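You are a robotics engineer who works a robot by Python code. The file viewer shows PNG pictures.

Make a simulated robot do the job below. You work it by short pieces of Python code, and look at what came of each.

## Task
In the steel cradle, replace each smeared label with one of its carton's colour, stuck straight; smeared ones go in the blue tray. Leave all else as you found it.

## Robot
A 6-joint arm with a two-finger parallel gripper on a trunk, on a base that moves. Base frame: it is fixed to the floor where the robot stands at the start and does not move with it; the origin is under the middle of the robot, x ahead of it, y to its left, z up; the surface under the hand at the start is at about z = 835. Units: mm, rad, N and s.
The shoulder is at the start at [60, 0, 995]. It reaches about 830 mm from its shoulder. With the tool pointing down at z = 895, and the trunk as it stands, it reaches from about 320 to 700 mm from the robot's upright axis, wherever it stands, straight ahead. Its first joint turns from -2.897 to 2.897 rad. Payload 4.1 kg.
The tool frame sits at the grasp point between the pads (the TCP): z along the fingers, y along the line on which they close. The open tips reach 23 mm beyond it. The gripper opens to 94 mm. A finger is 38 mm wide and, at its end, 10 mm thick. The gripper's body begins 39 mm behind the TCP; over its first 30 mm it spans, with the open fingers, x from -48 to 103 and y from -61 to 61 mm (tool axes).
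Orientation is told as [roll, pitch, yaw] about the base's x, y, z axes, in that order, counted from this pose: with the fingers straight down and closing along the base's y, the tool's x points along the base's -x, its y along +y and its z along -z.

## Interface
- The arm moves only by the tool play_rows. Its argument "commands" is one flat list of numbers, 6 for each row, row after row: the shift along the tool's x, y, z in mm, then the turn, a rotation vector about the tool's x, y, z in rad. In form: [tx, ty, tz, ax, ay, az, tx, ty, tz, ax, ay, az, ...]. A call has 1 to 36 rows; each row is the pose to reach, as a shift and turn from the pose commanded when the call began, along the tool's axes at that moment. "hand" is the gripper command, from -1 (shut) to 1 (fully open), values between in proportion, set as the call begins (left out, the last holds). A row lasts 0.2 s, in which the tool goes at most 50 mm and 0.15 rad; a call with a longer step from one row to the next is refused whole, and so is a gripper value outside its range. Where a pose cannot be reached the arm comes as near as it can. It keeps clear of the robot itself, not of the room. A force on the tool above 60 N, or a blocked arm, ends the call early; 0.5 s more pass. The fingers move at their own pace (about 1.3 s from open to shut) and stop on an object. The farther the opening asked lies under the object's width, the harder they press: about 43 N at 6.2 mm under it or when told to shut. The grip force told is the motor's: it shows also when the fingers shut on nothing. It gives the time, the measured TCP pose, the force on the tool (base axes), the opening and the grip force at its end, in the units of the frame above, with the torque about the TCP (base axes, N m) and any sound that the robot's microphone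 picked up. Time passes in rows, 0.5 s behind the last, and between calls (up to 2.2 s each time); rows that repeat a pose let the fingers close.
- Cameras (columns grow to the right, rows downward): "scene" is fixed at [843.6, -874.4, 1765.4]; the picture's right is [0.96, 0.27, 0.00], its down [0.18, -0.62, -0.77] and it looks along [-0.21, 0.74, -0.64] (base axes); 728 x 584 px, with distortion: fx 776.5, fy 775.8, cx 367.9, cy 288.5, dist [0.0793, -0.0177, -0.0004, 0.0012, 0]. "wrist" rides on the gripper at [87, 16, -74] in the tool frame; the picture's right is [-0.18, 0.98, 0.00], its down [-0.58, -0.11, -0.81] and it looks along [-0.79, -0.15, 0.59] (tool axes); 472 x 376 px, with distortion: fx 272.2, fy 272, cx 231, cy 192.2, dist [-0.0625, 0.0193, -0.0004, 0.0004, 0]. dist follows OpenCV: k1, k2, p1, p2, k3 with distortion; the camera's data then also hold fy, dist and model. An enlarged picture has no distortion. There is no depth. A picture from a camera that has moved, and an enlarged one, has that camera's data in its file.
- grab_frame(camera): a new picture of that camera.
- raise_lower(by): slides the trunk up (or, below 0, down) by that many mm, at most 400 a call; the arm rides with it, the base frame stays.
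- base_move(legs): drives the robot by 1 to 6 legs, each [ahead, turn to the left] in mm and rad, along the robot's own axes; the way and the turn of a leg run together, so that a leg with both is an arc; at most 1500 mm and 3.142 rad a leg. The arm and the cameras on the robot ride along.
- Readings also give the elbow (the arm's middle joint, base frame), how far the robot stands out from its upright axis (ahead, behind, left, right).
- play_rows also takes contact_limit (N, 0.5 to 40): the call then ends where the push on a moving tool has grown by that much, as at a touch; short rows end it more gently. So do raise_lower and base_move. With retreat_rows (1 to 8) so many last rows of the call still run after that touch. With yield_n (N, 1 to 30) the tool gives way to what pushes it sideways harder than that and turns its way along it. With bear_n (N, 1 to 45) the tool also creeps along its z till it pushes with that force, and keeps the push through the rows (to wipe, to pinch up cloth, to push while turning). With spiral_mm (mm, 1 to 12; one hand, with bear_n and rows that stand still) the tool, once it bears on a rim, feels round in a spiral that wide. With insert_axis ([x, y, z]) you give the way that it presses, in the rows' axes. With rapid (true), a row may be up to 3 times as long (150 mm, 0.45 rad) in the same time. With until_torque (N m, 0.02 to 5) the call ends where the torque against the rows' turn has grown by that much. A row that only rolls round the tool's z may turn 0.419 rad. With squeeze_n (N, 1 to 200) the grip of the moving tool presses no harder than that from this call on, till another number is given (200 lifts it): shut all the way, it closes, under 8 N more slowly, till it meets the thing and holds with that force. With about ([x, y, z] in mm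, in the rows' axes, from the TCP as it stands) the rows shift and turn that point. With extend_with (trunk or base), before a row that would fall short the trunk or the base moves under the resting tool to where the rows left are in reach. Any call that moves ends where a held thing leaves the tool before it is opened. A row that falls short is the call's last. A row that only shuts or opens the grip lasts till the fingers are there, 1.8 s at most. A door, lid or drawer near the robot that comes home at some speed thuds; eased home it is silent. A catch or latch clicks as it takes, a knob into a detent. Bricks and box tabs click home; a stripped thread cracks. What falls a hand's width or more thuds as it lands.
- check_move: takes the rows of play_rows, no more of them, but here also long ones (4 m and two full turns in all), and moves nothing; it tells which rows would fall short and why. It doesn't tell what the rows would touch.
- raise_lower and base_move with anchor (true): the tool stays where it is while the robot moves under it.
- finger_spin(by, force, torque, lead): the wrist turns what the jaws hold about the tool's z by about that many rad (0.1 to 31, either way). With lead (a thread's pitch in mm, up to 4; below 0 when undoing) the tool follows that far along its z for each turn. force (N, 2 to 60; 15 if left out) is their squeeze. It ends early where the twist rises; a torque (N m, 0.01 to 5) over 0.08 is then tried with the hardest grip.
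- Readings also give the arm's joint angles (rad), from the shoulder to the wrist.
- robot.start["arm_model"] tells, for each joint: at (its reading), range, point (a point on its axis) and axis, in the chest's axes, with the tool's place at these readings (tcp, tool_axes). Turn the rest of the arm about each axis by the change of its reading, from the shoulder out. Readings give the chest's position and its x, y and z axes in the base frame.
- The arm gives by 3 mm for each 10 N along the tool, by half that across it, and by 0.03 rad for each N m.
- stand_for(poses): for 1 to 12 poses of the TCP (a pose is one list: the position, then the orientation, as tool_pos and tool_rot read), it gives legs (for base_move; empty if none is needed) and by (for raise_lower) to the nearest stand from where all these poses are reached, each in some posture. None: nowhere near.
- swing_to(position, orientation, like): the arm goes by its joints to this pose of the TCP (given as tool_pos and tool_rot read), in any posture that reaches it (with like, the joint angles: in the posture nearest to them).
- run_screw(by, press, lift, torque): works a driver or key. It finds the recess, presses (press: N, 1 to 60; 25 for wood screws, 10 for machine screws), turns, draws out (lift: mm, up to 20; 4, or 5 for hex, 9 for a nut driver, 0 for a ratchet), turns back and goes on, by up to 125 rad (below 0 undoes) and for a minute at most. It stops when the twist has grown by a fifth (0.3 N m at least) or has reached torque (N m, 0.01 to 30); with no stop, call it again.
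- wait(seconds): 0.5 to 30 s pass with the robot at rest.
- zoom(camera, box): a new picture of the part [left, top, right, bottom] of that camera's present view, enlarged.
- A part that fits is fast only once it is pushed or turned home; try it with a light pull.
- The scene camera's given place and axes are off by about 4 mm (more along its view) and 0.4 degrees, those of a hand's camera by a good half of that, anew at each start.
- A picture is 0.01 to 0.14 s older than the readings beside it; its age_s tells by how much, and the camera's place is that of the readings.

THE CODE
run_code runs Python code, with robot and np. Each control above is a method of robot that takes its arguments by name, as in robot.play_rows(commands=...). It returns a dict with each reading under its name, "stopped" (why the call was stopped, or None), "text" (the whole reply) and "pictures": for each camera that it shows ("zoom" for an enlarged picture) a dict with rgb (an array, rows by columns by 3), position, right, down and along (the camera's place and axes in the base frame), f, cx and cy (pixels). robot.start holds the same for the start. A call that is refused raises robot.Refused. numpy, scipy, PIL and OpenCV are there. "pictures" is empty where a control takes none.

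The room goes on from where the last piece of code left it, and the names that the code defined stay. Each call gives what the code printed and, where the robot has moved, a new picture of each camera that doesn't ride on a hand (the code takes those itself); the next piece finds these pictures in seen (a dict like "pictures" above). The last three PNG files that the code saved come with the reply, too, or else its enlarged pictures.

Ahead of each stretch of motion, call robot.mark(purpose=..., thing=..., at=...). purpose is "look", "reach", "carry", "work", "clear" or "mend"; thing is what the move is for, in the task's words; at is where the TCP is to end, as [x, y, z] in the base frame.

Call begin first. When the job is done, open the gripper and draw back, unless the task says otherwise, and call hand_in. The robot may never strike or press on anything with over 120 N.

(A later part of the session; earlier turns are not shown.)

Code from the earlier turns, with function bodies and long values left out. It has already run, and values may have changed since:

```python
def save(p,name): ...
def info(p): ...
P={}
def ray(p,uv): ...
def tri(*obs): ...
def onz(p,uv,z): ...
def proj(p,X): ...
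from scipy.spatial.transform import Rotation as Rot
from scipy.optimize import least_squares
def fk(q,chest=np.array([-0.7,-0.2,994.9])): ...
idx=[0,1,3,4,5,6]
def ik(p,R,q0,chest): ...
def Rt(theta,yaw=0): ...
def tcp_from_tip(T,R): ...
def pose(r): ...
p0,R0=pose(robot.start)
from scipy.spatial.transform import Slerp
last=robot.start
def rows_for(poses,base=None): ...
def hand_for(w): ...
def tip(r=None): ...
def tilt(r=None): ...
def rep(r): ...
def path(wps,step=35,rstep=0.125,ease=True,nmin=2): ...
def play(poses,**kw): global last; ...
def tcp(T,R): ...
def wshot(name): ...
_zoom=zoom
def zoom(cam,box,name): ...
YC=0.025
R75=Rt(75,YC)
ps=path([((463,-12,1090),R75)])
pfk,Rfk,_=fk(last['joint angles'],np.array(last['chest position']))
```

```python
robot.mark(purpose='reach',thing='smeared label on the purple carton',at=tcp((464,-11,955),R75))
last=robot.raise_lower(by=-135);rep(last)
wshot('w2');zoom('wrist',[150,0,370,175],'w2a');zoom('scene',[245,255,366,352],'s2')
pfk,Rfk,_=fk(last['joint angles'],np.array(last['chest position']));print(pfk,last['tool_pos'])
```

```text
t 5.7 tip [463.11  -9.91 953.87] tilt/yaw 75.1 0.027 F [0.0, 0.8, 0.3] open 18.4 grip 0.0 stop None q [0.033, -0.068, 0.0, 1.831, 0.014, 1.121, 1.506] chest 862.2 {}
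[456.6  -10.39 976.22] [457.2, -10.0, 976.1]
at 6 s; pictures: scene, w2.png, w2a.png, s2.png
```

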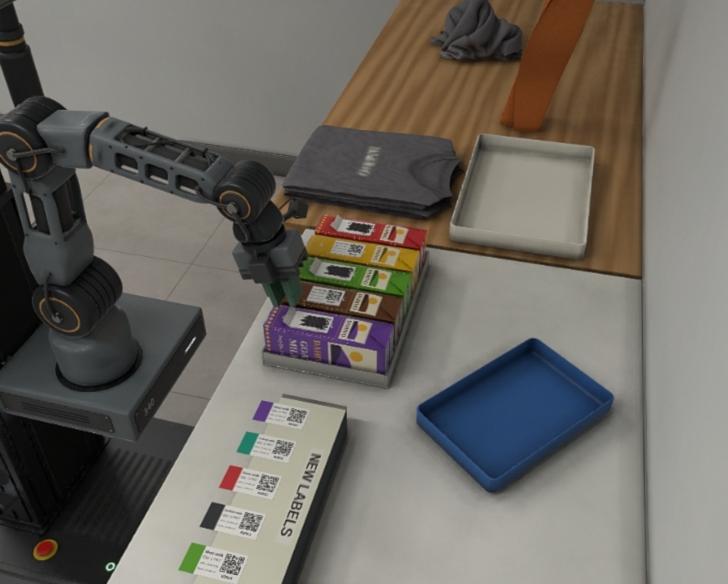

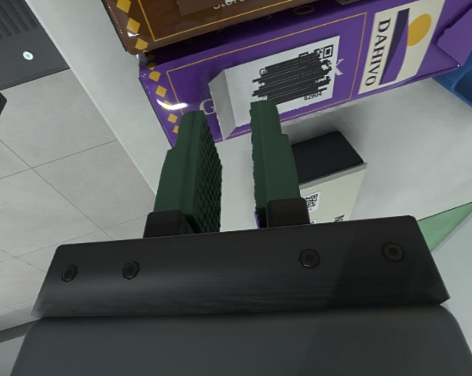

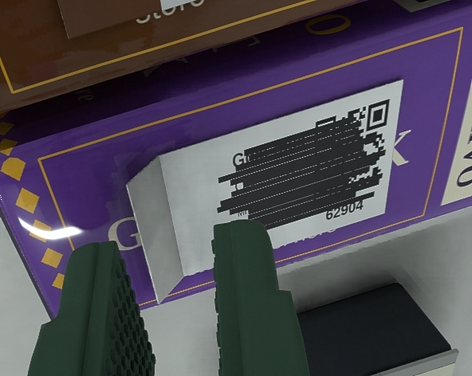

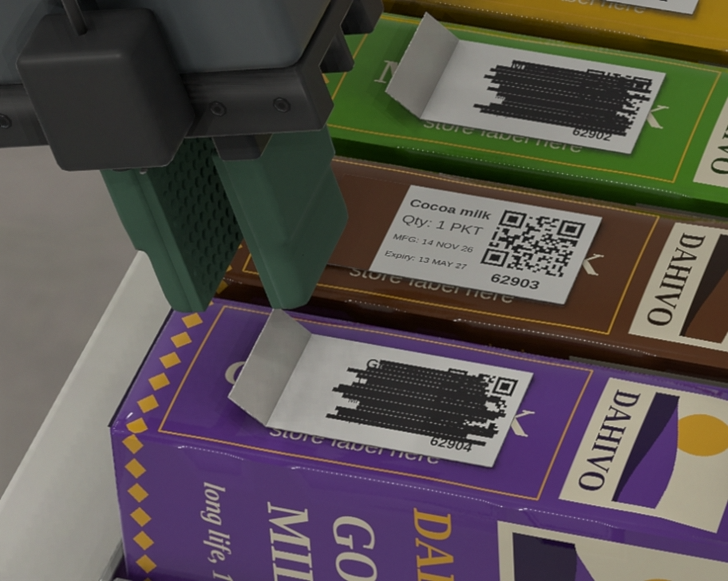

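```python
for n in ['zc','zd','ze','zk','zl','w0','w1','w2']: P[n]['cam']='wrist'
for n in ['za','zb','zf','zg','zh','zi','zj','z1','z2','s0']: P[n]['cam']='scene'
grp={'zc':0,'zd':0,'ze':0,'zk':0,'zl':0,'w0':0,'w1a':1,'w1b':1,'w1':1,'w2a':2,'w2':2}
OBS={
'far-y':[('za',(433,377)),('zc',(85,259)),('w1a',(358,68)),('w2a',(386,213)),('s2',(492,467))],
'far+y':[('za',(473,283)),('w2a',(403,79)),('s2',(533,373))],
'fold-y':[('za',(208,337)),('zc',(93,131)),('w1a',(174,126)),('w2a',(183,277)),('s2',(268,426))],
'fold+y':[('za',(251,245)),('zc',(189,113)),('w2a',(160,155)),('s2',(311,334))],
'tab-y':[('za',(168,306)),('zc',(97,114)),('w1a',(149,145)),('w2a',(159,304)),('s2',(228,395))],
'tab+y':[('za',(216,215)),('zc',(200,95)),('w1a',(108,6)),('w2a',(126,185))],
'fr n-y':[('za',(99,342)),('w1a',(99,169)),('s2',(160,432))],
'fr f-y':[('za',(478,409)),('w1a',(400,76)),('s2',(539,499))],
'fr n+y':[('za',(163,216)),('w2a',(39,158)),('s2',(222,306))],
'fr f+y':[('za',(533,280)),('w2a',(463,29)),('s2',(593,370))],
'br fr n-y':[('za',(182,185)),('w2a',(13,93))],
'br c-y':[('za',(240,170)),('zc',(275,58)),('w2a',(67,39))],
'br far-y':[('za',(503,214)),('zc',(232,235))],
'br far+y':[('za',(542,127)),('zc',(319,224))],
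'br wh+y':[('za',(348,95)),('zc',(367,93))],
'P tip+y':[('zf',(189,91)),('zd',(265,70)),('w1b',(117,183))],
'P tip-y':[('zf',(133,207)),('zd',(143,94)),('w1b',(133,248))],
'P col+y':[('zf',(265,106)),('zd',(284,133)),('w1b',(163,170))],
'P col-y':[('zf',(211,222)),('zd',(170,154)),('w1b',(172,237))],
'P far+y':[('zf',(483,150)),('zd',(336,277))],
'P far-y':[('zf',(434,269)),('zd',(233,293))],
'T tip+y':[('zf',(99,277)),('zd',(75,109)),('w1b',(142,279))],
'T tip-y':[('zf',(38,401)),('w1b',(154,331))],
'R tip+y':[('z2',(275,237)),('ze',(335,71)),('w1b',(162,357))],
'R tip-y':[('z2',(244,303)),('ze',(241,91))],
'K far+y':[('zh',(580,166)),('ze',(319,258))],
'G tip+y':[('zh',(132,330)),('ze',(47,131))],
'G far+y':[('zh',(476,413)),('ze',(196,278))],
}
# finger corners: picture, pose group, tool coords, pixel
FING=[('w1b',1,(18.5,9.2,22.7),(203,77)),('w1b',1,(18.5,-9.2,22.7),(47,103)),('w2a',2,(18.5,9.2,22.7),(215,225)),('w2a',2,(18.5,-9.2,22.7),(115,241)),
('s1',1,(-18.5,-9.2,22.7),(344,436)),('s1',1,(-18.5,9.2,22.7),(416,430)),('s2',2,(-18.5,-9.2,22.7),(204,311)),('s2',2,(-18.5,9.2,22.7),(273,307))]
TP={0:P['zc']['tool'],1:P['w1a']['tool'],2:P['w2a']['tool']}
CAL={'w':np.zeros(6),'s':np.zeros(6)}
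def corr(p,cw=None,cs=None,dp=None):
    cw=CAL['w'] if cw is None else cw;cs=CAL['s'] if cs is None else cs
    q=dict(p);M=np.array([p['right'],p['down'],p['along']],float).T;o=np.array(p['position'],float)
    if p['cam']=='wrist':
        t,R=p['tool'];o=o+R@cw[:3];M=R@Rot.from_rotvec(cw[3:]).as_matrix()@R.T@M
        if dp is not None:
            D=Rot.from_rotvec(dp[3:]).as_matrix();o=t+D@(o-t)+dp[:3];M=D@M
    else:
        o=o+cs[:3];M=Rot.from_rotvec(cs[3:]).as_matrix()@M
    q['position']=o;q['right'],q['down'],q['along']=M.T;return q
def bundle():
    names=list(OBS);G=sorted(TP);ng=len(G)
    X0=np.array([tri(*[(corr(P[a]),uv) for a,uv in OBS[n]])[0] for n in names])
    def f(x):
        cw,cs=x[:6],x[6:12];dp=dict(zip(G,x[12:12+6*ng].reshape(-1,6)));X=x[12+6*ng:].reshape(-1,3)
        C={}
        def cam(a):
            if a not in C:C[a]=corr(P[a],cw,cs,dp[grp[a]] if a in grp else None)
            return C[a]
        r=[cw[:3]/2,cw[3:]/0.004,cs[:3]/4,cs[3:]/0.006]+[np.r_[d[:3]/0.5,d[3:]/0.002] for d in dp.values()]
        for n,Xi in zip(names,X):
            for a,uv in OBS[n]: r.append((proj(cam(a),Xi)-uv)/1.2)
        for a,g,c,uv in FING:
            t,R=TP[g];d=dp[g];Xi=t+d[:3]+Rot.from_rotvec(d[3:]).as_matrix()@R@np.array(c);r.append((proj(cam(a),Xi)-uv)/3.5)
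        return np.concatenate(r)
    s=least_squares(f,np.r_[np.zeros(12+6*ng),X0.ravel()],x_scale='jac')
    CAL['w'],CAL['s']=s.x[:6],s.x[6:12]
    print('rms',np.sqrt(np.mean(s.fun**2)),'w',CAL['w'][:3],CAL['w'][3:]*1e3,'s',CAL['s'][:3],CAL['s'][3:]*1e3)
    print(s.x[12:12+6*ng].reshape(-1,6)*[1,1,1,1e3,1e3,1e3]);print('fing',s.fun[-2*len(FING):]*3.5)
    return dict(zip(names,s.x[12+6*ng:].reshape(-1,3)))
PT=bundle()
for n in PT:print(n,PT[n])
```

```text
rms 0.6245651298344446 w [-0.75 -2.23  1.61] [ 3.96  2.8  -2.74] s [-1.75  1.   -2.29] [-1.    0.62 -0.09]
[[-0.1   0.21  0.27  0.01  0.47  0.44]
 [-0.55 -0.31  0.09 -0.39  1.05  0.35]
 [ 0.67  0.08 -0.32  0.41 -0.23 -0.2 ]]
fing [-7.19  7.14  4.23  3.46 -6.29 -6.89  3.37 -8.76  3.1  -1.56 -1.19 -0.46  5.27 -0.21 -0.84  1.36]
far-y [534.02 -32.7  919.18]
far+y [532.99   5.39 919.11]
fold-y [471.15 -33.98 918.98]
fold+y [470.19   3.85 919.03]
tab-y [460.86 -34.08 927.47]
tab+y [460.2    3.92 927.26]
fr n-y [443.41 -41.58 916.62]
fr f-y [548.77 -39.32 917.44]
fr n+y [441.84  10.39 916.93]
fr f+y [547.69  12.35 917.75]
br fr n-y [441.66  25.05 916.03]
br c-y [456.02  32.68 918.28]
br far-y [532.25  34.48 919.18]
br far+y [532.07  71.56 920.37]
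br wh+y [474.94  70.53 919.63]
P tip+y [ 477.21 -171.94  894.54]
P tip-y [ 477.91 -210.13  894.49]
P col+y [ 497.16 -172.03  895.17]
P col-y [ 497.56 -209.7   895.  ]
P far+y [ 553.11 -170.67  895.1 ]
P far-y [ 553.89 -208.57  894.7 ]
T tip+y [ 478.54 -232.18  894.38]
T tip-y [ 479.07 -270.17  894.62]
R tip+y [ 479.57 -292.64  894.48]
R tip-y [ 480.57 -330.3   894.47]
K far+y [ 556.77 -350.93  895.31]
G tip+y [ 482.07 -412.52  894.72]
G far+y [ 557.86 -410.99  895.24]
at 6 s; pictures: none, as the robot has not moved
```

```python
YC=0.022;R75=Rt(75,YC)
robot.mark(purpose='reach',thing='smeared label on the purple carton',at=tcp((469,-15.1,923.6),R75))
ps=path([((463.5,-14.8,936),R75),((464,-15.2,924.5),R75),((469,-15.1,923.6),R75)],step=5)
play(ps,contact_limit=3)
wshot('w3');zoom('wrist',[170,55,310,167],'w3a');zoom('scene',[245,275,366,372],'s3')
```

```text
t 8.3 tip [469.01 -16.02 923.83] tilt/yaw 74.6 0.021 F [-0.7, -0.6, -0.3] open 18.4 grip 0.1 stop stopped in row 9: the force on the tool changed by as much as was asked; the commanded pose now lies on the row's line, as far along as the tool got q [0.047, -0.044, 0.0, 1.894, 0.019, 1.025, 1.497] chest 862.2 {}
at 8 s; pictures: scene, w3.png, w3a.png, s3.png
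```

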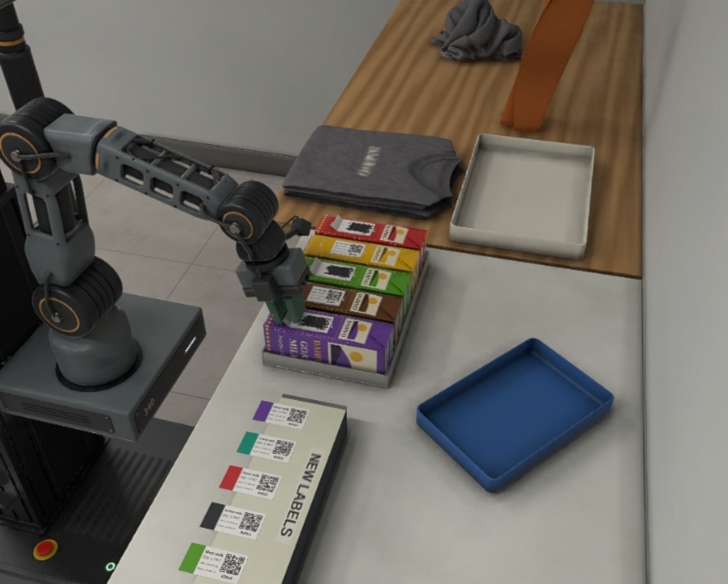

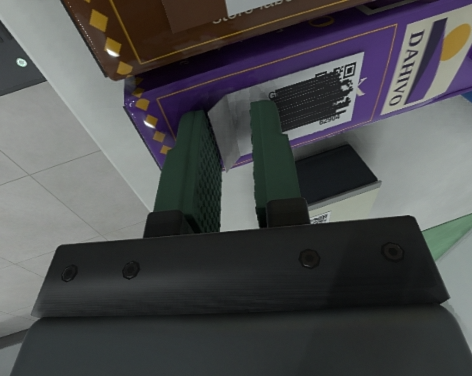

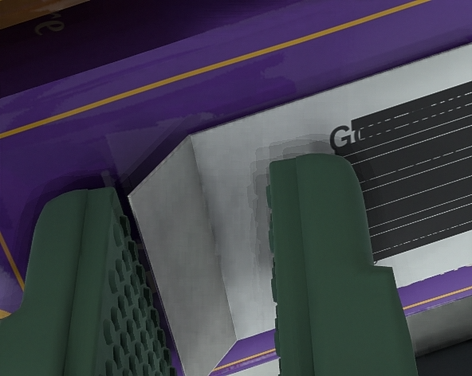

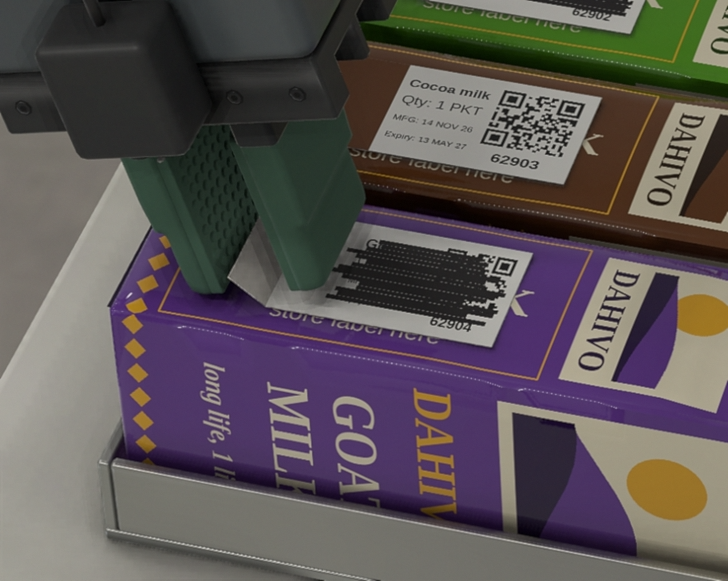

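```python
print(len(ps),last['text'])
c=corr(P['w3a'])
for n in['tab+y','fold+y','fold-y','tab-y']:print(n,proj(c,PT[n]),proj(corr(P['s3']),PT[n]))
t,R=pose(last)
for uv,cc,n in[((190,135),c,'fold+y'),((237,340),c,'fold-y')]:
    X=onz(cc,uv,919.0);print(n,X,R.T@(X-t))
X,e=tri((c,(237,340)),(corr(P['s3']),(268,305)));print(X,e)
for s in(-1,1):
    print(proj(corr(P['s3']),t+R@np.array([-18.5,s*9.2,22.7])),proj(c,t+R@np.array([18.5,s*9.2,22.7])))
```

```text
9 time: 8.3
tool_pos: [462.9, -16.1, 946.0]
tool_rot: [0.269, -0.002, -1.55]
wrist_force: [-0.7, -0.6, -0.3]
torque: [0.02, 0.01, -0.02]
opening: 18.4
finger_force: 0.1
joint angles: [0.047, -0.044, 0.0, 1.894, 0.019, 1.025, 1.497]
elbow: [80.8, 0.1, 1177.8]
joints allow a turn about the tool's z of: [1.396, -4.363]
trunk travel left (down, up): [-292.0, 298.0]
robot x, y, heading: [-0.3, 1.6, -0.003]
stands out: [499.0, 255.0, 276.0, 268.0]
chest position: [-0.8, 0.5, 862.2]
chest axes: [[1.0, 0.0, 0.0], [0.0, 1.0, -0.0001], [0.0, 0.0001, 1.0]]
stopped in row 9: the force on the tool changed by as much as was asked; the commanded pose now lies on the row's line, as far along as the tool got
tab+y [134.84 207.01] [275.39 185.09]
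fold+y [195.81 147.68] [311.76 214.61]
fold-y [241.32 347.33] [266.61 306.45]
tab-y [194.02 404.01] [227.96 275.99]
fold+y [469.8    5.82 919.  ] [21.82 -0.07 27.94]
fold-y [470.7  -32.07 919.  ] [-16.07   0.01  28.04]
[470.88 -32.7  918.35] [0.08959077416076687, 0.08959077416080266]
[227.21 293.21] [124.69 193.17]
[289.24 291.14] [267.55 171.22]
at 8 s; pictures: none, as the robot has not moved
```

```python
robot.mark(purpose='work',thing='smeared label on the purple carton',at=tcp((469.6,-16,921.8),R75))
last=robot.play_rows(commands=[0,0,0.4,0,0,0, 0,0,1.4,0,0,0, 0,0,2.1,0,0,0, 0,0,2.1,0,0,0],hand=-1);rep(last)
wshot('w4');zoom('wrist',[170,55,310,167],'w4a');zoom('scene',[245,275,366,372],'s4')
```

```text
t 9.9 tip [466.39 -16.55 929.68] tilt/yaw 74.1 0.018 F [-10.8, -0.1, 14.8] open 1.8 grip 43.2 stop None q [0.047, -0.052, 0.0, 1.895, 0.019, 1.023, 1.497] chest 862.4 {}
at 10 s; pictures: scene, w4.png, w4a.png, s4.png
```

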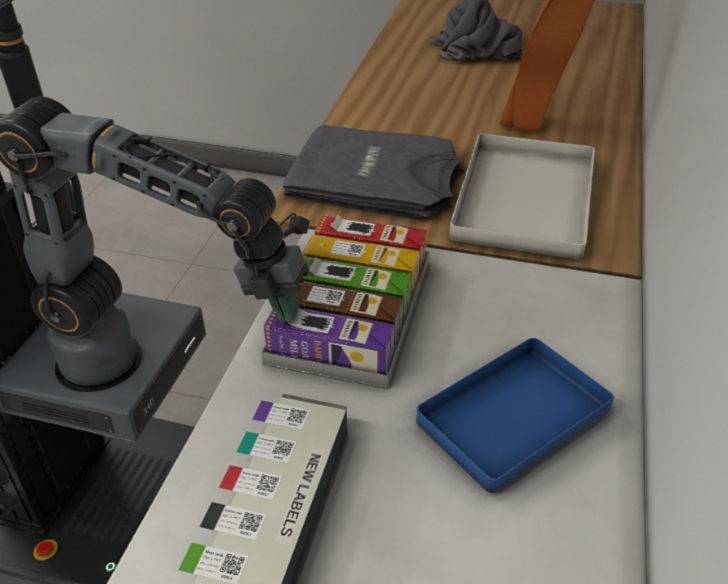

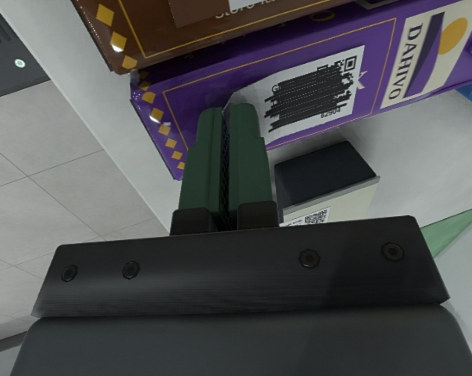

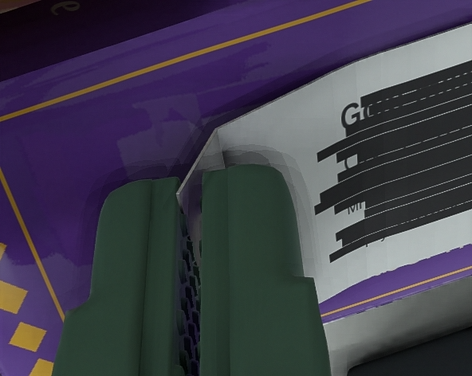

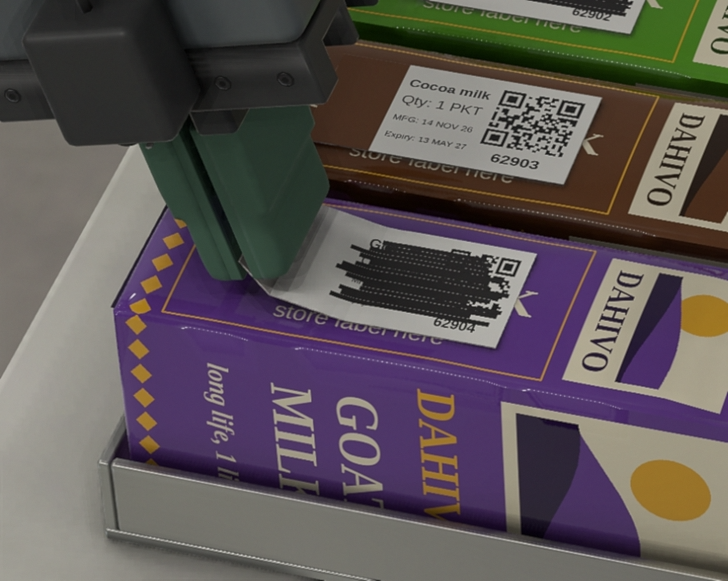

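```python
def ontool(p,uv,x):
    t,R=p['tool'];o,d=ray(corr(p),uv);o=R.T@(o-t);d=R.T@d;return o+d*(x-o[0])/d[0]
def ony(p,uv,y):
    o,d=ray(corr(p),uv);return o+d*(y-o[1])/d[1]
zoom('wrist',[195,75,275,139],'w4b');zoom('scene',[270,305,310,337],'s4b')
for uv in[(178,195),(216,128),(290,91),(355,60)]:
    X=ontool(P['w4a'],uv,21.8);t,R=P['w4a']['tool'];print(X,t+R@X)
for uv in[(178,178),(202,172)]:print(ontool(P['w4a'],uv,18.5))
for uv in[(238,260),(273,295),(310,306),(499,347)]:print(ony(P['s4'],uv,-33.5))
```

```text
[21.8  -0.95 17.6 ] [463.61   5.21 934.54]
[21.8   3.7  30.05] [471.49   5.32 923.85]
[21.8  13.41 35.56] [482.34   5.51 921.2 ]
[21.8  22.18 40.2 ] [492.03   5.67 919.14]
[18.5  -1.83 25.57]
[18.5   1.29 26.05]
[463.89 -33.5  933.51]
[473.02 -33.5  923.21]
[483.37 -33.5  921.86]
[536.08 -33.5  920.54]
at 10 s; pictures: w4b.png, s4b.png
```

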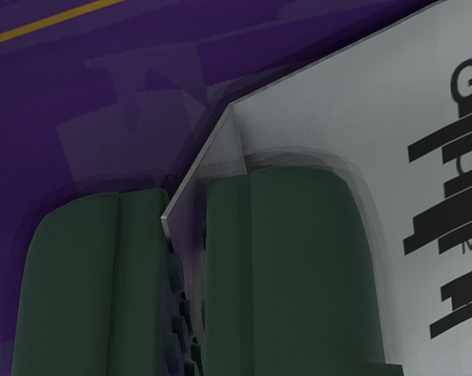

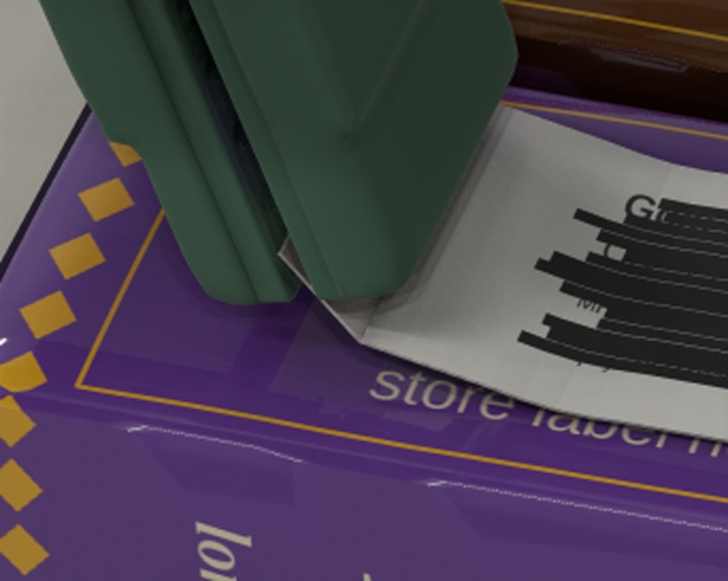

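```python
t3,R3=P['w3']['tool'];cmd=(t3+2.1*R3[:,2],R3)
robot.mark(purpose='work',thing='smeared label on the purple carton',at=tcp((474,-16,940),R3))
pts=[(469.3,926),(469.3,930),(470.3,933.5),(472,937),(474,940.5),(474,940.5)]
ps=[(tcp_from_tip((x,-16,z),R3),R3) for x,z in pts]
last=robot.play_rows(commands=rows_for(ps,cmd));rep(last)
wshot('w5');zoom('wrist',[170,35,340,170],'w5a');zoom('scene',[245,275,366,372],'s5')
```

```text
t 11.2 tip [473.97 -15.34 939.12] tilt/yaw 74.7 0.018 F [0.5, -1.4, 0.2] open 0.0 grip 38.3 stop None q [0.045, -0.037, 0.0, 1.841, 0.017, 1.07, 1.501] chest 861.3 {}
at 11 s; pictures: scene, w5.png, w5a.png, s5.png
```

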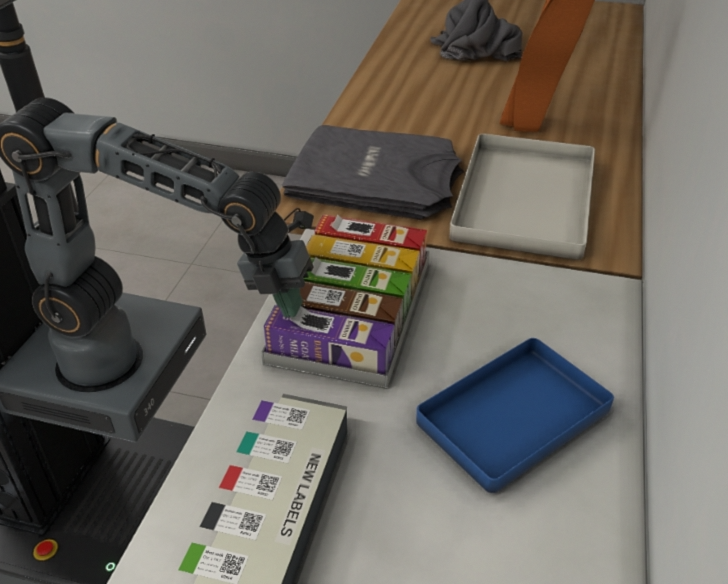

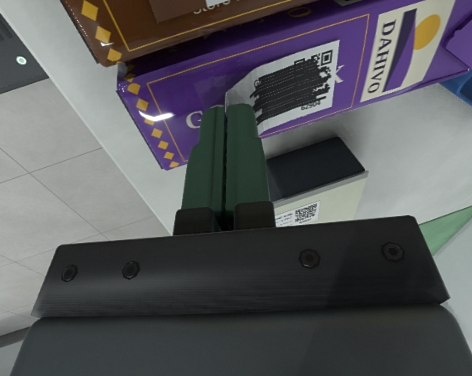

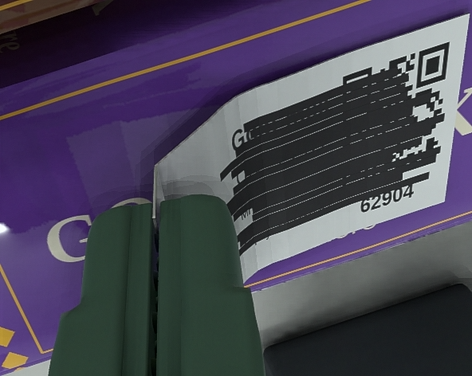

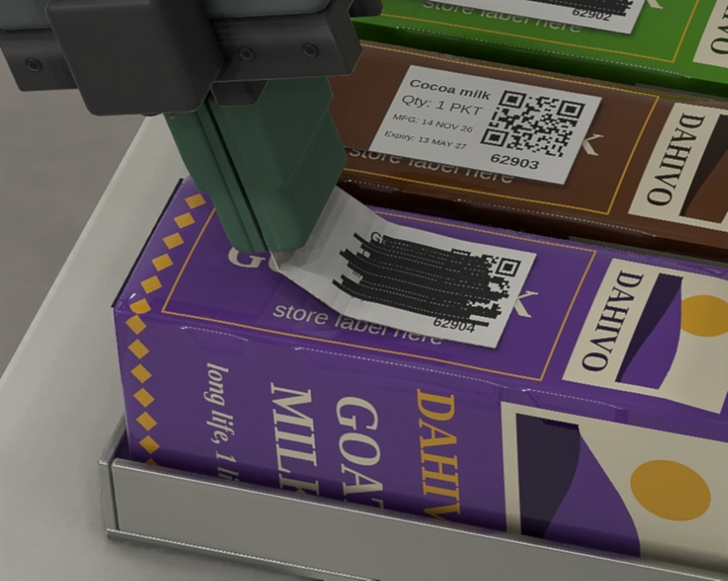

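```python
robot.mark(purpose='work',thing='smeared label on the purple carton',at=tcp((499,-15,988),R75))
ps=path([((499,-15,988),R75)],step=5,ease=False)
play(ps,contact_limit=12)
wshot('w6');zoom('wrist',[170,0,370,160],'w6a');zoom('scene',[255,255,376,352],'s6')
```

```text
t 13.9 tip [499.67 -15.3  989.46] tilt/yaw 75.2 0.019 F [0.2, -0.2, -0.6] open 0.0 grip 38.9 stop None q [0.045, 0.044, 0.0, 1.602, 0.023, 1.239, 1.503] chest 861.4 {}
at 14 s; pictures: scene, w6.png, w6a.png, s6.png
```

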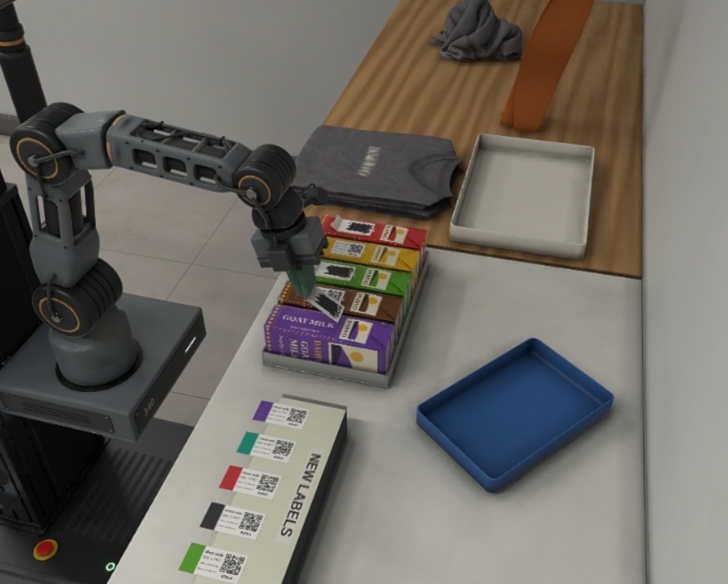

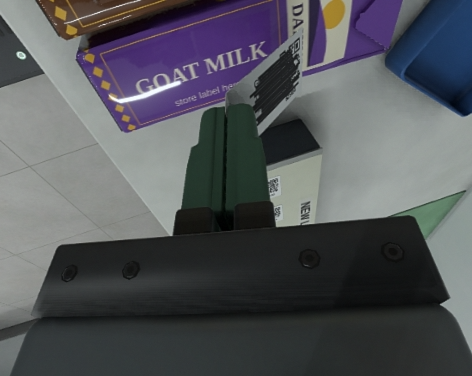

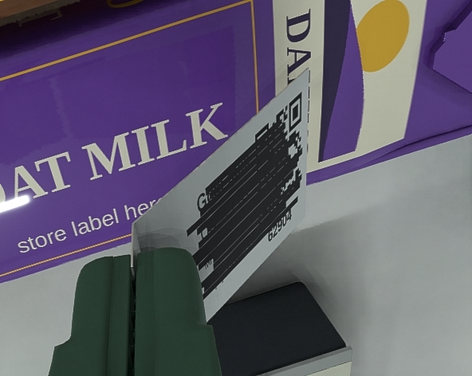

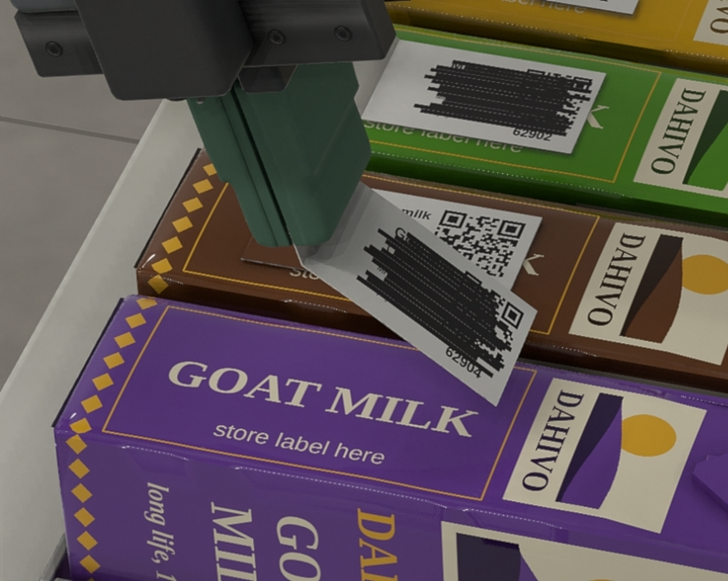

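```python
R50=Rt(50,0.0)
robot.mark(purpose='carry',thing='smeared label from the purple carton to the blue tray',at=tcp((775,-60,870),R50))
ps=path([((640,-40,985),Rt(60,0.01)),((775,-60,945),R50)],step=35)
print(robot.check_move(commands=rows_for(ps))['text'])
play(ps)
last=robot.raise_lower(by=-75,contact_limit=10);rep(last)
wshot('w7');zoom('scene',[380,290,580,450],'s7')
```

```text
every row is in reach
t 16.4 tip [773.85 -60.   944.54] tilt/yaw 49.8 0.007 F [0.0, -0.1, 0.3] open 0.0 grip 38.8 stop None q [0.103, 0.822, 0.0, 0.71, 0.089, 0.913, 1.431] chest 861.4 {}
t 21.6 tip [774.39 -58.5  869.27] tilt/yaw 49.7 0.007 F [-0.1, 0.2, -0.8] open 0.0 grip 38.6 stop None q [0.101, 0.82, 0.0, 0.717, 0.087, 0.906, 1.433] chest 789.0 {}
at 22 s; pictures: scene, w7.png, s7.png
```

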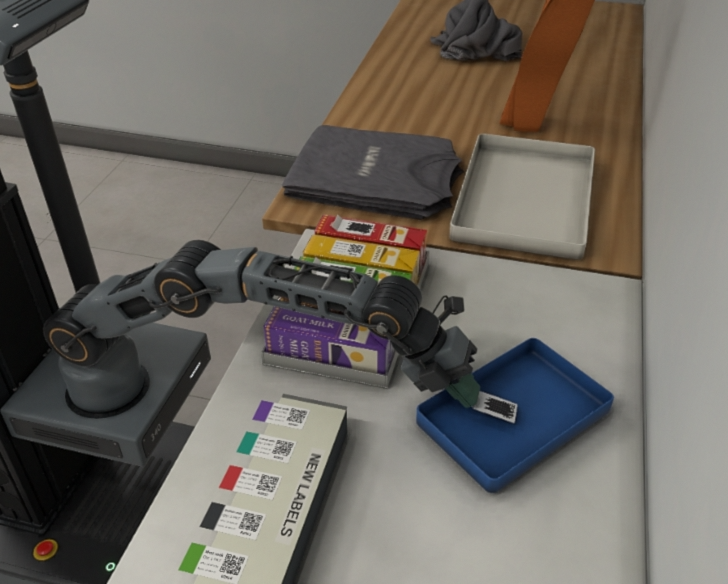

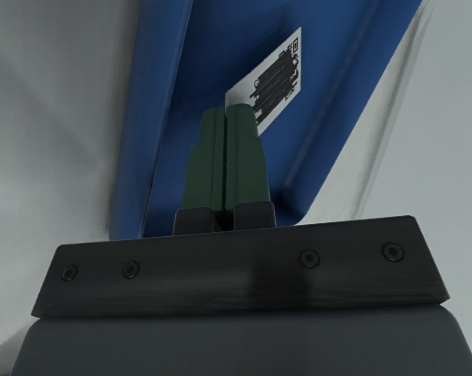

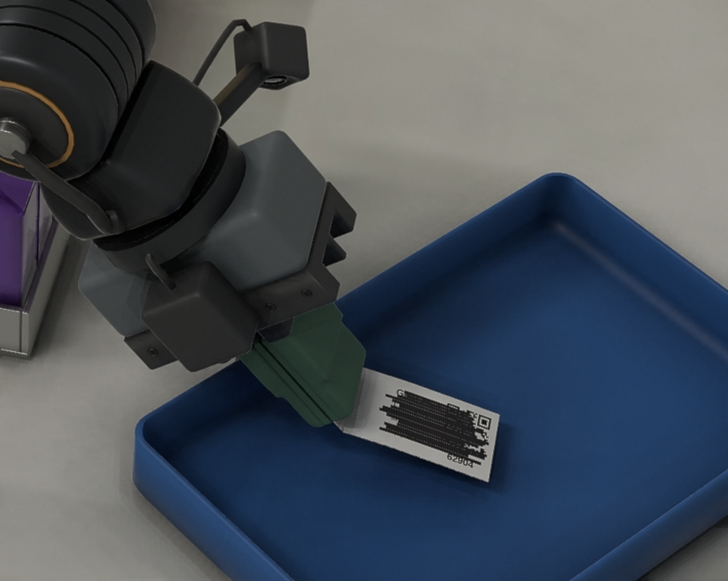

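```python
robot.mark(purpose='clear',thing='smeared label in the blue tray',at=tcp((750,-70,910),Rt(48)))
p0,R0=pose(last)
ps=[(p0,R0)]*2+path([((750,-70,910),Rt(48))],step=22)
play(ps,hand=hand_for(32))
wshot('w8');zoom('scene',[400,320,630,504],'s8')
```

```text
t 23.9 tip [750.55 -71.64 909.68] tilt/yaw 48.5 0.003 F [-0.3, 0.1, 0.9] open 32.3 grip 0.1 stop None q [0.126, 0.693, 0.0, 0.824, 0.105, 0.904, 1.407] chest 789.0 {}
at 24 s; pictures: scene, w8.png, s8.png
```

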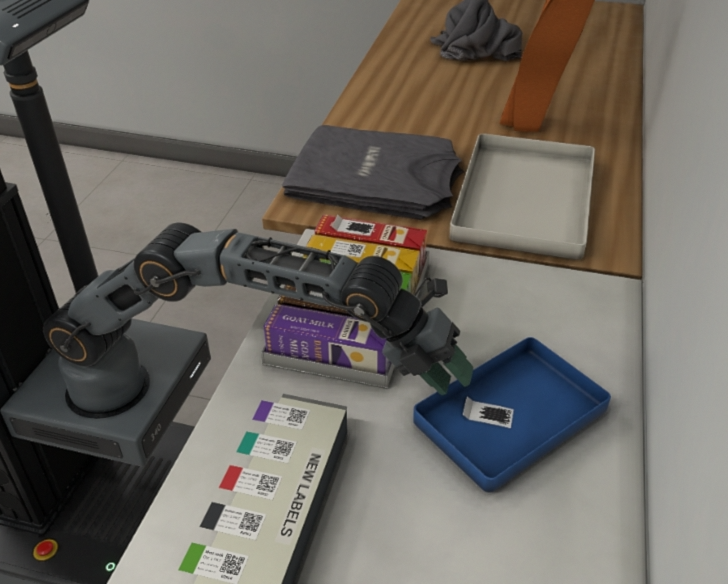

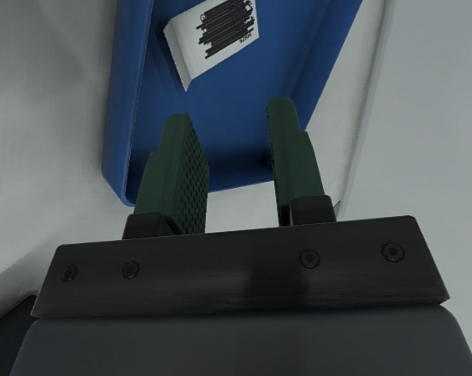

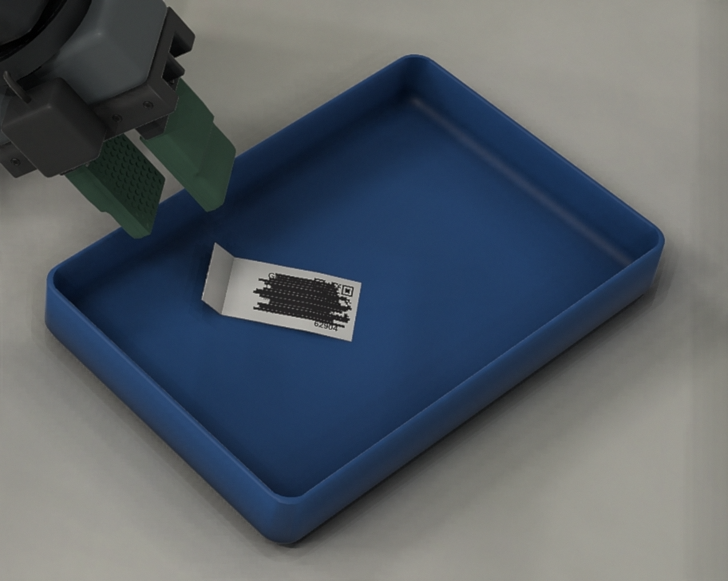

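```python
print('tray rim',[onz(corr(P['s8']),uv,862) for uv in [(46,276),(289,505),(666,238),(415,52)]])
print('before',[onz(corr(P['zg']),uv,862) for uv in [(55,277),(297,508),(676,240),(425,54)]])
YD=0.018
R25=Rt(25,YD)
def qcheck(ps,q0=None):
    q=np.array(q0 if q0 is not None else last['joint angles']);ch=np.array(last['chest position']);out=[]
    for p,R in ps:
        q2,e=ik(p,R,q,ch);out.append(np.r_[q2[idx],e,np.abs(q2-q).max()]);q=q2
    print(np.array(out))
ps=path([((735,-85,940),Rt(46)),((610,-145,968),Rt(37,0.01)),((480,-188,950),Rt(28,YD)),((455,-191,917),R25)],step=32)
qcheck(ps)
print(robot.check_move(commands=rows_for(ps))['text'])
robot.mark(purpose='reach',thing='new purple label',at=tcp((455,-191,917),R25))
play(ps)
wshot('w9');zoom('wrist',[150,0,370,175],'w9a');zoom('scene',[195,350,316,447],'s9')
```

```text
tray rim [array([691.02, -95.29, 862.  ]), array([ 824.44, -194.96,  862.  ]), array([976.6 ,  11.33, 862.  ]), array([842.79, 109.91, 862.  ])]
before [array([695.33, -94.72, 862.  ]), array([ 828.07, -195.57,  862.  ]), array([981.35,  11.33, 862.  ]), array([848.06, 109.82, 862.  ])]
[[ 0.14  0.67  0.83  0.12  0.91  1.39  0.    0.03]
 [ 0.17  0.59  0.93  0.15  0.87  1.35  0.    0.09]
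 [ 0.2   0.48  1.08  0.21  0.79  1.28  0.    0.15]
 [ 0.24  0.37  1.24  0.28  0.73  1.19  0.    0.16]
 [ 0.29  0.26  1.39  0.37  0.67  1.08  0.    0.15]
 [ 0.34  0.16  1.52  0.48  0.63  0.95  0.    0.14]
 [ 0.4   0.07  1.65  0.61  0.6   0.8   0.    0.15]
 [ 0.47 -0.01  1.77  0.76  0.6   0.62  0.    0.17]
 [ 0.54 -0.09  1.88  0.91  0.61  0.45  0.    0.18]
 [ 0.62 -0.16  1.98  1.04  0.64  0.28  0.    0.17]
 [ 0.68 -0.21  2.07  1.17  0.67  0.12  0.    0.16]
 [ 0.72 -0.22  2.17  1.31  0.68 -0.05  0.    0.17]
 [ 0.74 -0.23  2.21  1.37  0.69 -0.12  0.    0.07]]
every row is in reach
t 26.9 tip [ 453.62 -188.35  917.14] tilt/yaw 24.6 0.010 F [-0.4, -0.1, 0.0] open 32.3 grip 0.0 stop None q [0.735, -0.237, 0.0, 2.218, 1.386, 0.681, -0.127] chest 789.0 {}
at 27 s; pictures: scene, w9.png, w9a.png, s9.png
```

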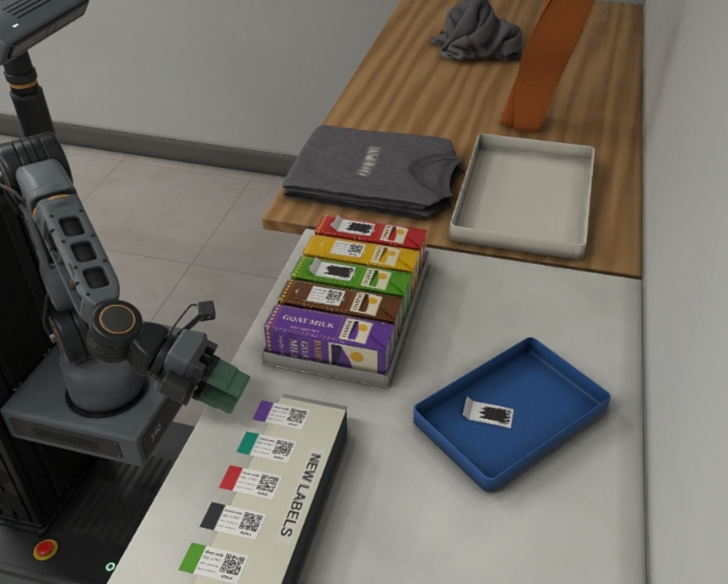

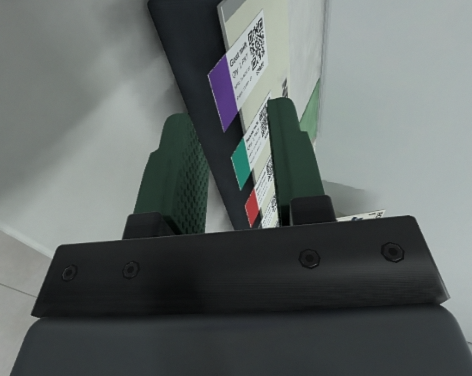

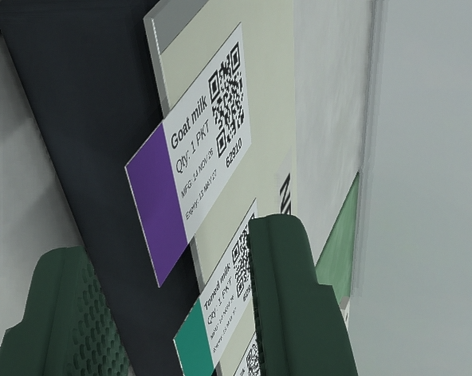

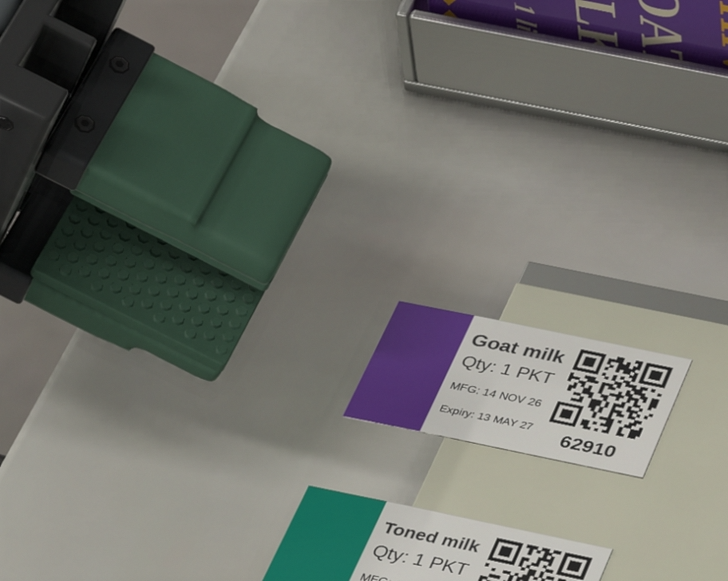

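```python
grp['w9a']=3;TP[3]=P['w9a']['tool']
for n,uv in[('P tip+y',(125,167)),('P tip-y',(159,287)),('P col+y',(163,121)),('P col-y',(188,243)),('P far+y',(241,21)),('P far-y',(251,142)),('T tip+y',(174,340))]:
    print(n,proj(corr(P['w9a']),PT[n]),uv);OBS[n].append(('w9a',uv))
FING+=[('w9a',3,(18.5,16.1,22.7),(250,219)),('s9',3,(-18.5,16.1,22.7),(265,291)),('s9',3,(-18.5,-16.1,22.7),(222,371))]
PT=bundle()
for n in PT:print(n,PT[n])
```

```text
P tip+y [122.23 166.38] (125, 167)
P tip-y [156.27 287.61] (159, 287)
P col+y [160.4  123.33] (163, 121)
P col-y [184.86 244.58] (188, 243)
P far+y [238.38  22.47] (241, 21)
P far-y [247.79 142.89] (251, 142)
T tip+y [170.81 338.61] (174, 340)
rms 0.6439366360727982 w [-0.77 -2.31  1.82] [ 3.91  2.13 -2.2 ] s [-3.05  3.88 -3.98] [-1.69  1.42 -0.92]
[[-0.15  0.44  0.33  0.22  0.63  0.65]
 [-0.56 -0.28  0.15 -0.63  1.22  0.25]
 [ 0.65 -0.03 -0.04  0.18 -0.29 -0.25]
 [ 0.11 -0.19 -0.37  0.27  0.06 -0.11]]
fing [-6.33  7.26  4.85  3.68 -5.76 -6.84  3.75 -8.64  2.7  -1.19 -1.39 -0.17  5.25  0.89 -0.67  2.38 -5.61  0.33 -0.74  1.9   3.99 -7.78]
far-y [533.68 -32.69 919.7 ]
far+y [532.67   5.31 919.59]
fold-y [470.98 -33.9  919.52]
fold+y [470.05   3.83 919.53]
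tab-y [460.73 -33.98 927.99]
tab+y [460.09   3.92 927.74]
fr n-y [443.31 -41.45 917.21]
fr f-y [548.38 -39.31 917.97]
fr n+y [441.79  10.39 917.46]
fr f+y [547.33  12.24 918.21]
br fr n-y [441.62  25.   916.55]
br c-y [455.94  32.6  918.78]
br far-y [531.97  34.31 919.67]
br far+y [531.82  71.31 920.81]
br wh+y [474.83  70.35 920.07]
P tip+y [ 476.83 -171.66  895.31]
P tip-y [ 477.58 -209.57  895.28]
P col+y [ 496.81 -171.54  895.86]
P col-y [ 497.21 -209.12  895.81]
P far+y [ 552.58 -170.34  895.8 ]
P far-y [ 553.36 -208.15  895.56]
T tip+y [ 478.14 -231.67  895.3 ]
T tip-y [ 478.69 -269.45  895.48]
R tip+y [ 479.15 -291.84  895.33]
R tip-y [ 480.12 -329.37  895.32]
K far+y [ 556.08 -350.    896.13]
G tip+y [ 481.55 -411.3   895.57]
G far+y [ 557.11 -409.86  896.06]
at 27 s; pictures: none, as the robot has not moved
```

```python
CMD=[pose(last)[0]+np.array([0.1,-0.2,-0.35]),pose(last)[1]]
def blend(g):
    p,R=pose(last);CMD[0]=CMD[0]+g*(p-CMD[0])
    CMD[1]=Rot.from_rotvec(g*Rot.from_matrix(R@CMD[1].T).as_rotvec()).as_matrix()@CMD[1]
def ctip(): return CMD[0]+23*CMD[1][:,2]
def path(wps,step=35,rstep=0.125,ease=True,nmin=2,start=None):
    p0,R0=start if start is not None else CMD
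    T=[p0+23*R0[:,2]]+[np.array(w[0],float) for w in wps];Rs=Rot.from_matrix([R0]+[w[1] for w in wps])
    d=[max(np.linalg.norm(T[i+1]-T[i])/(wps[i][2] if len(wps[i])>2 else step),(Rs[i].inv()*Rs[i+1]).magnitude()/rstep,1e-3) for i in range(len(wps))]
    s=np.r_[0,np.cumsum(d)];n=max(nmin,int(np.ceil(s[-1]+(1.5 if ease else 0))))
    v=np.ones(n)
    if ease and n>=4: v[0]=0.45;v[-1]=0.3;v[-2]=0.75
    u=np.cumsum(v)/v.sum()*s[-1];u[-1]=s[-1]
    from scipy.interpolate import PchipInterpolator
    f=PchipInterpolator(s,np.array(T));sl=Slerp(s,Rs);out=[]
    for x in u:
        R=sl(min(x,s[-1])).as_matrix();out.append((f(x)-23*R[:,2],R))
    return out
def play(poses,g=0.4,**kw):
    global last
    r=robot.play_rows(commands=rows_for(poses,CMD),**kw);last=r;rep(r)
    if r['stopped']: CMD[0],CMD[1]=pose(r)
    else:
        CMD[0],CMD[1]=np.array(poses[-1][0]),poses[-1][1]
        if np.linalg.norm(r['wrist_force'])<2: blend(g)
    print('   cmd tip',ctip());return r
def hold(n=1): return [(CMD[0].copy(),CMD[1].copy())]*n
robot.mark(purpose='reach',thing='new purple label',at=tcp((491.2,-190.4,900.2),R25))
play(path([((472,-190.5,908),R25),((491.2,-190.4,900.2),R25)],step=12))
wshot('w10');zoom('wrist',[160,40,330,175],'w10a')
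c=corr(P['w10a'])
for n in['P tip+y','P tip-y','P col+y','P col-y','P far+y']:print(n,proj(c,PT[n]))
```

```text
t 28.3 tip [ 491.03 -190.43  900.15] tilt/yaw 25.1 0.021 F [0.3, 0.2, -0.3] open 32.3 grip 0.1 stop None q [0.66, -0.115, 0.0, 2.149, 1.457, 0.611, -0.188] chest 789.0 {}
   cmd tip [ 491.13 -190.41  900.18]
P tip+y [107.49 247.7 ]
P tip-y [164.99 406.47]
P col+y [172.01 165.25]
P col-y [211.36 330.72]
P far+y [298.32 -11.51]
at 28 s; pictures: scene, w10.png, w10a.png
```

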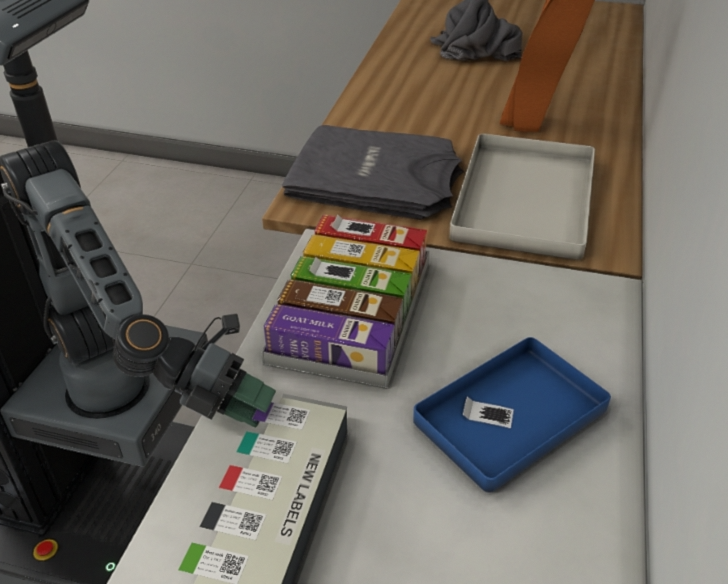

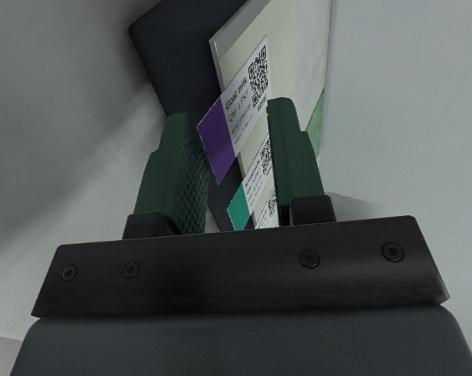

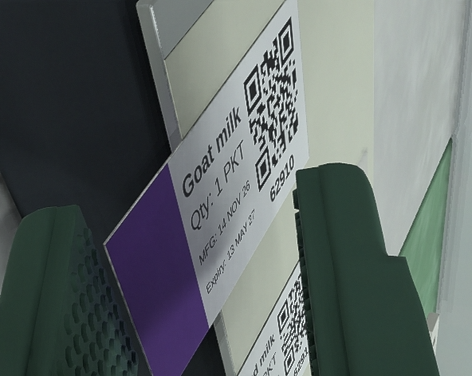

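```python
robot.mark(purpose='work',thing='new purple label',at=tcp((491.3,-190.4,901.2),R25))
play([(tcp_from_tip((491.2,-190.4,900.4),R25),R25),(tcp_from_tip((491.2,-190.4,900.8),R25),R25)]+[(tcp_from_tip((491.3,-190.4,901.2),R25),R25)]*2,hand=-1)
wshot('w11');zoom('wrist',[160,20,330,155],'w11a');zoom('scene',[215,360,336,457],'s11')
```

```text
t 29.1 tip [ 490.83 -190.43  900.05] tilt/yaw 25.1 0.021 F [0.0, 0.3, 0.6] open 0.0 grip 41.8 stop None q [0.66, -0.115, 0.0, 2.15, 1.457, 0.611, -0.188] chest 789.0 {}
   cmd tip [ 491.11 -190.41  900.74]
at 29 s; pictures: scene, w11.png, w11a.png, s11.png
```

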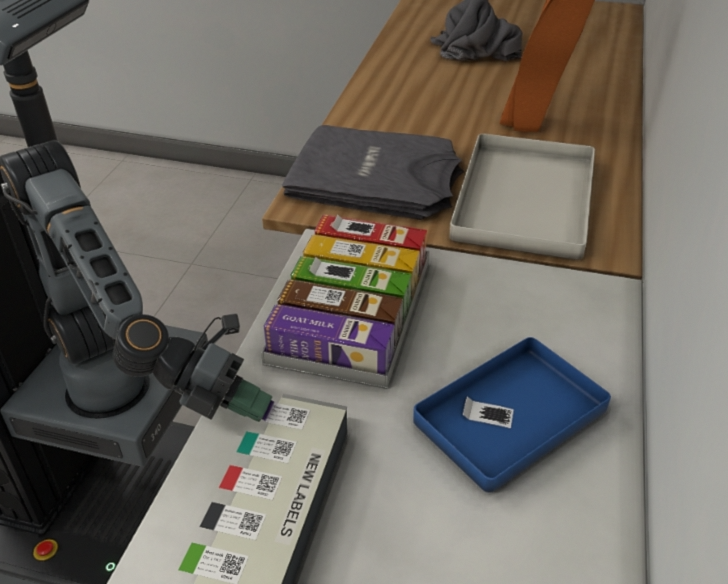

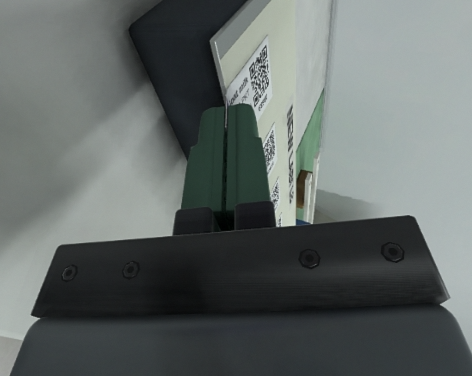

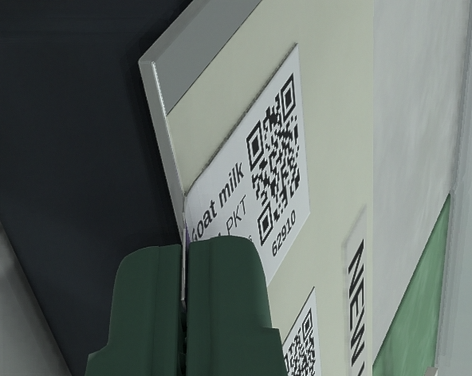

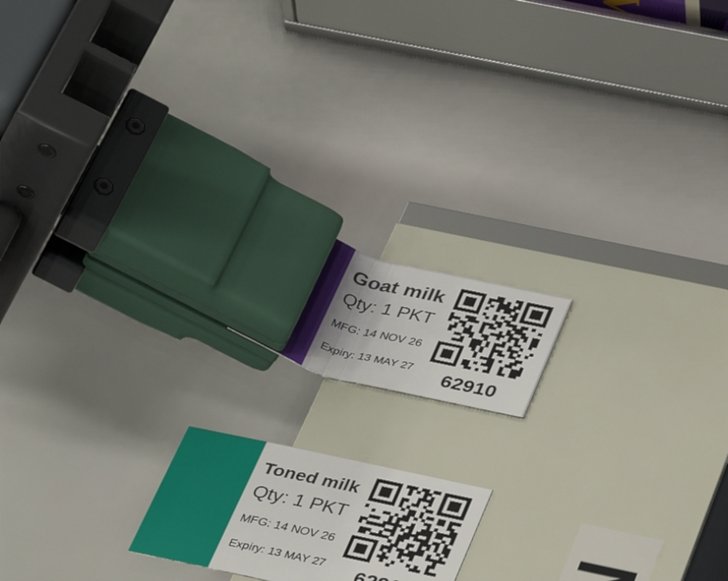

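```python
R35D=Rt(35,YD)
robot.mark(purpose='work',thing='new purple label',at=tcp((510,-190,955),R35D))
play(path([((494,-190.4,910),Rt(30,YD)),((507.5,-190.1,939),R35D),((510,-190,955),R35D)],step=5,ease=False),contact_limit=10)
wshot('w12');zoom('wrist',[160,0,330,135],'w12a');zoom('scene',[220,330,341,427],'s12')
```

```text
t 32.0 tip [ 512.33 -190.76  955.19] tilt/yaw 35.1 0.019 F [-0.7, 0.2, 0.6] open 0.0 grip 40.3 stop None q [0.59, -0.087, 0.0, 1.864, 0.829, 0.681, 0.48] chest 789.0 {}
   cmd tip [ 510.93 -190.31  955.08]
at 32 s; pictures: scene, w12.png, w12a.png, s12.png
```

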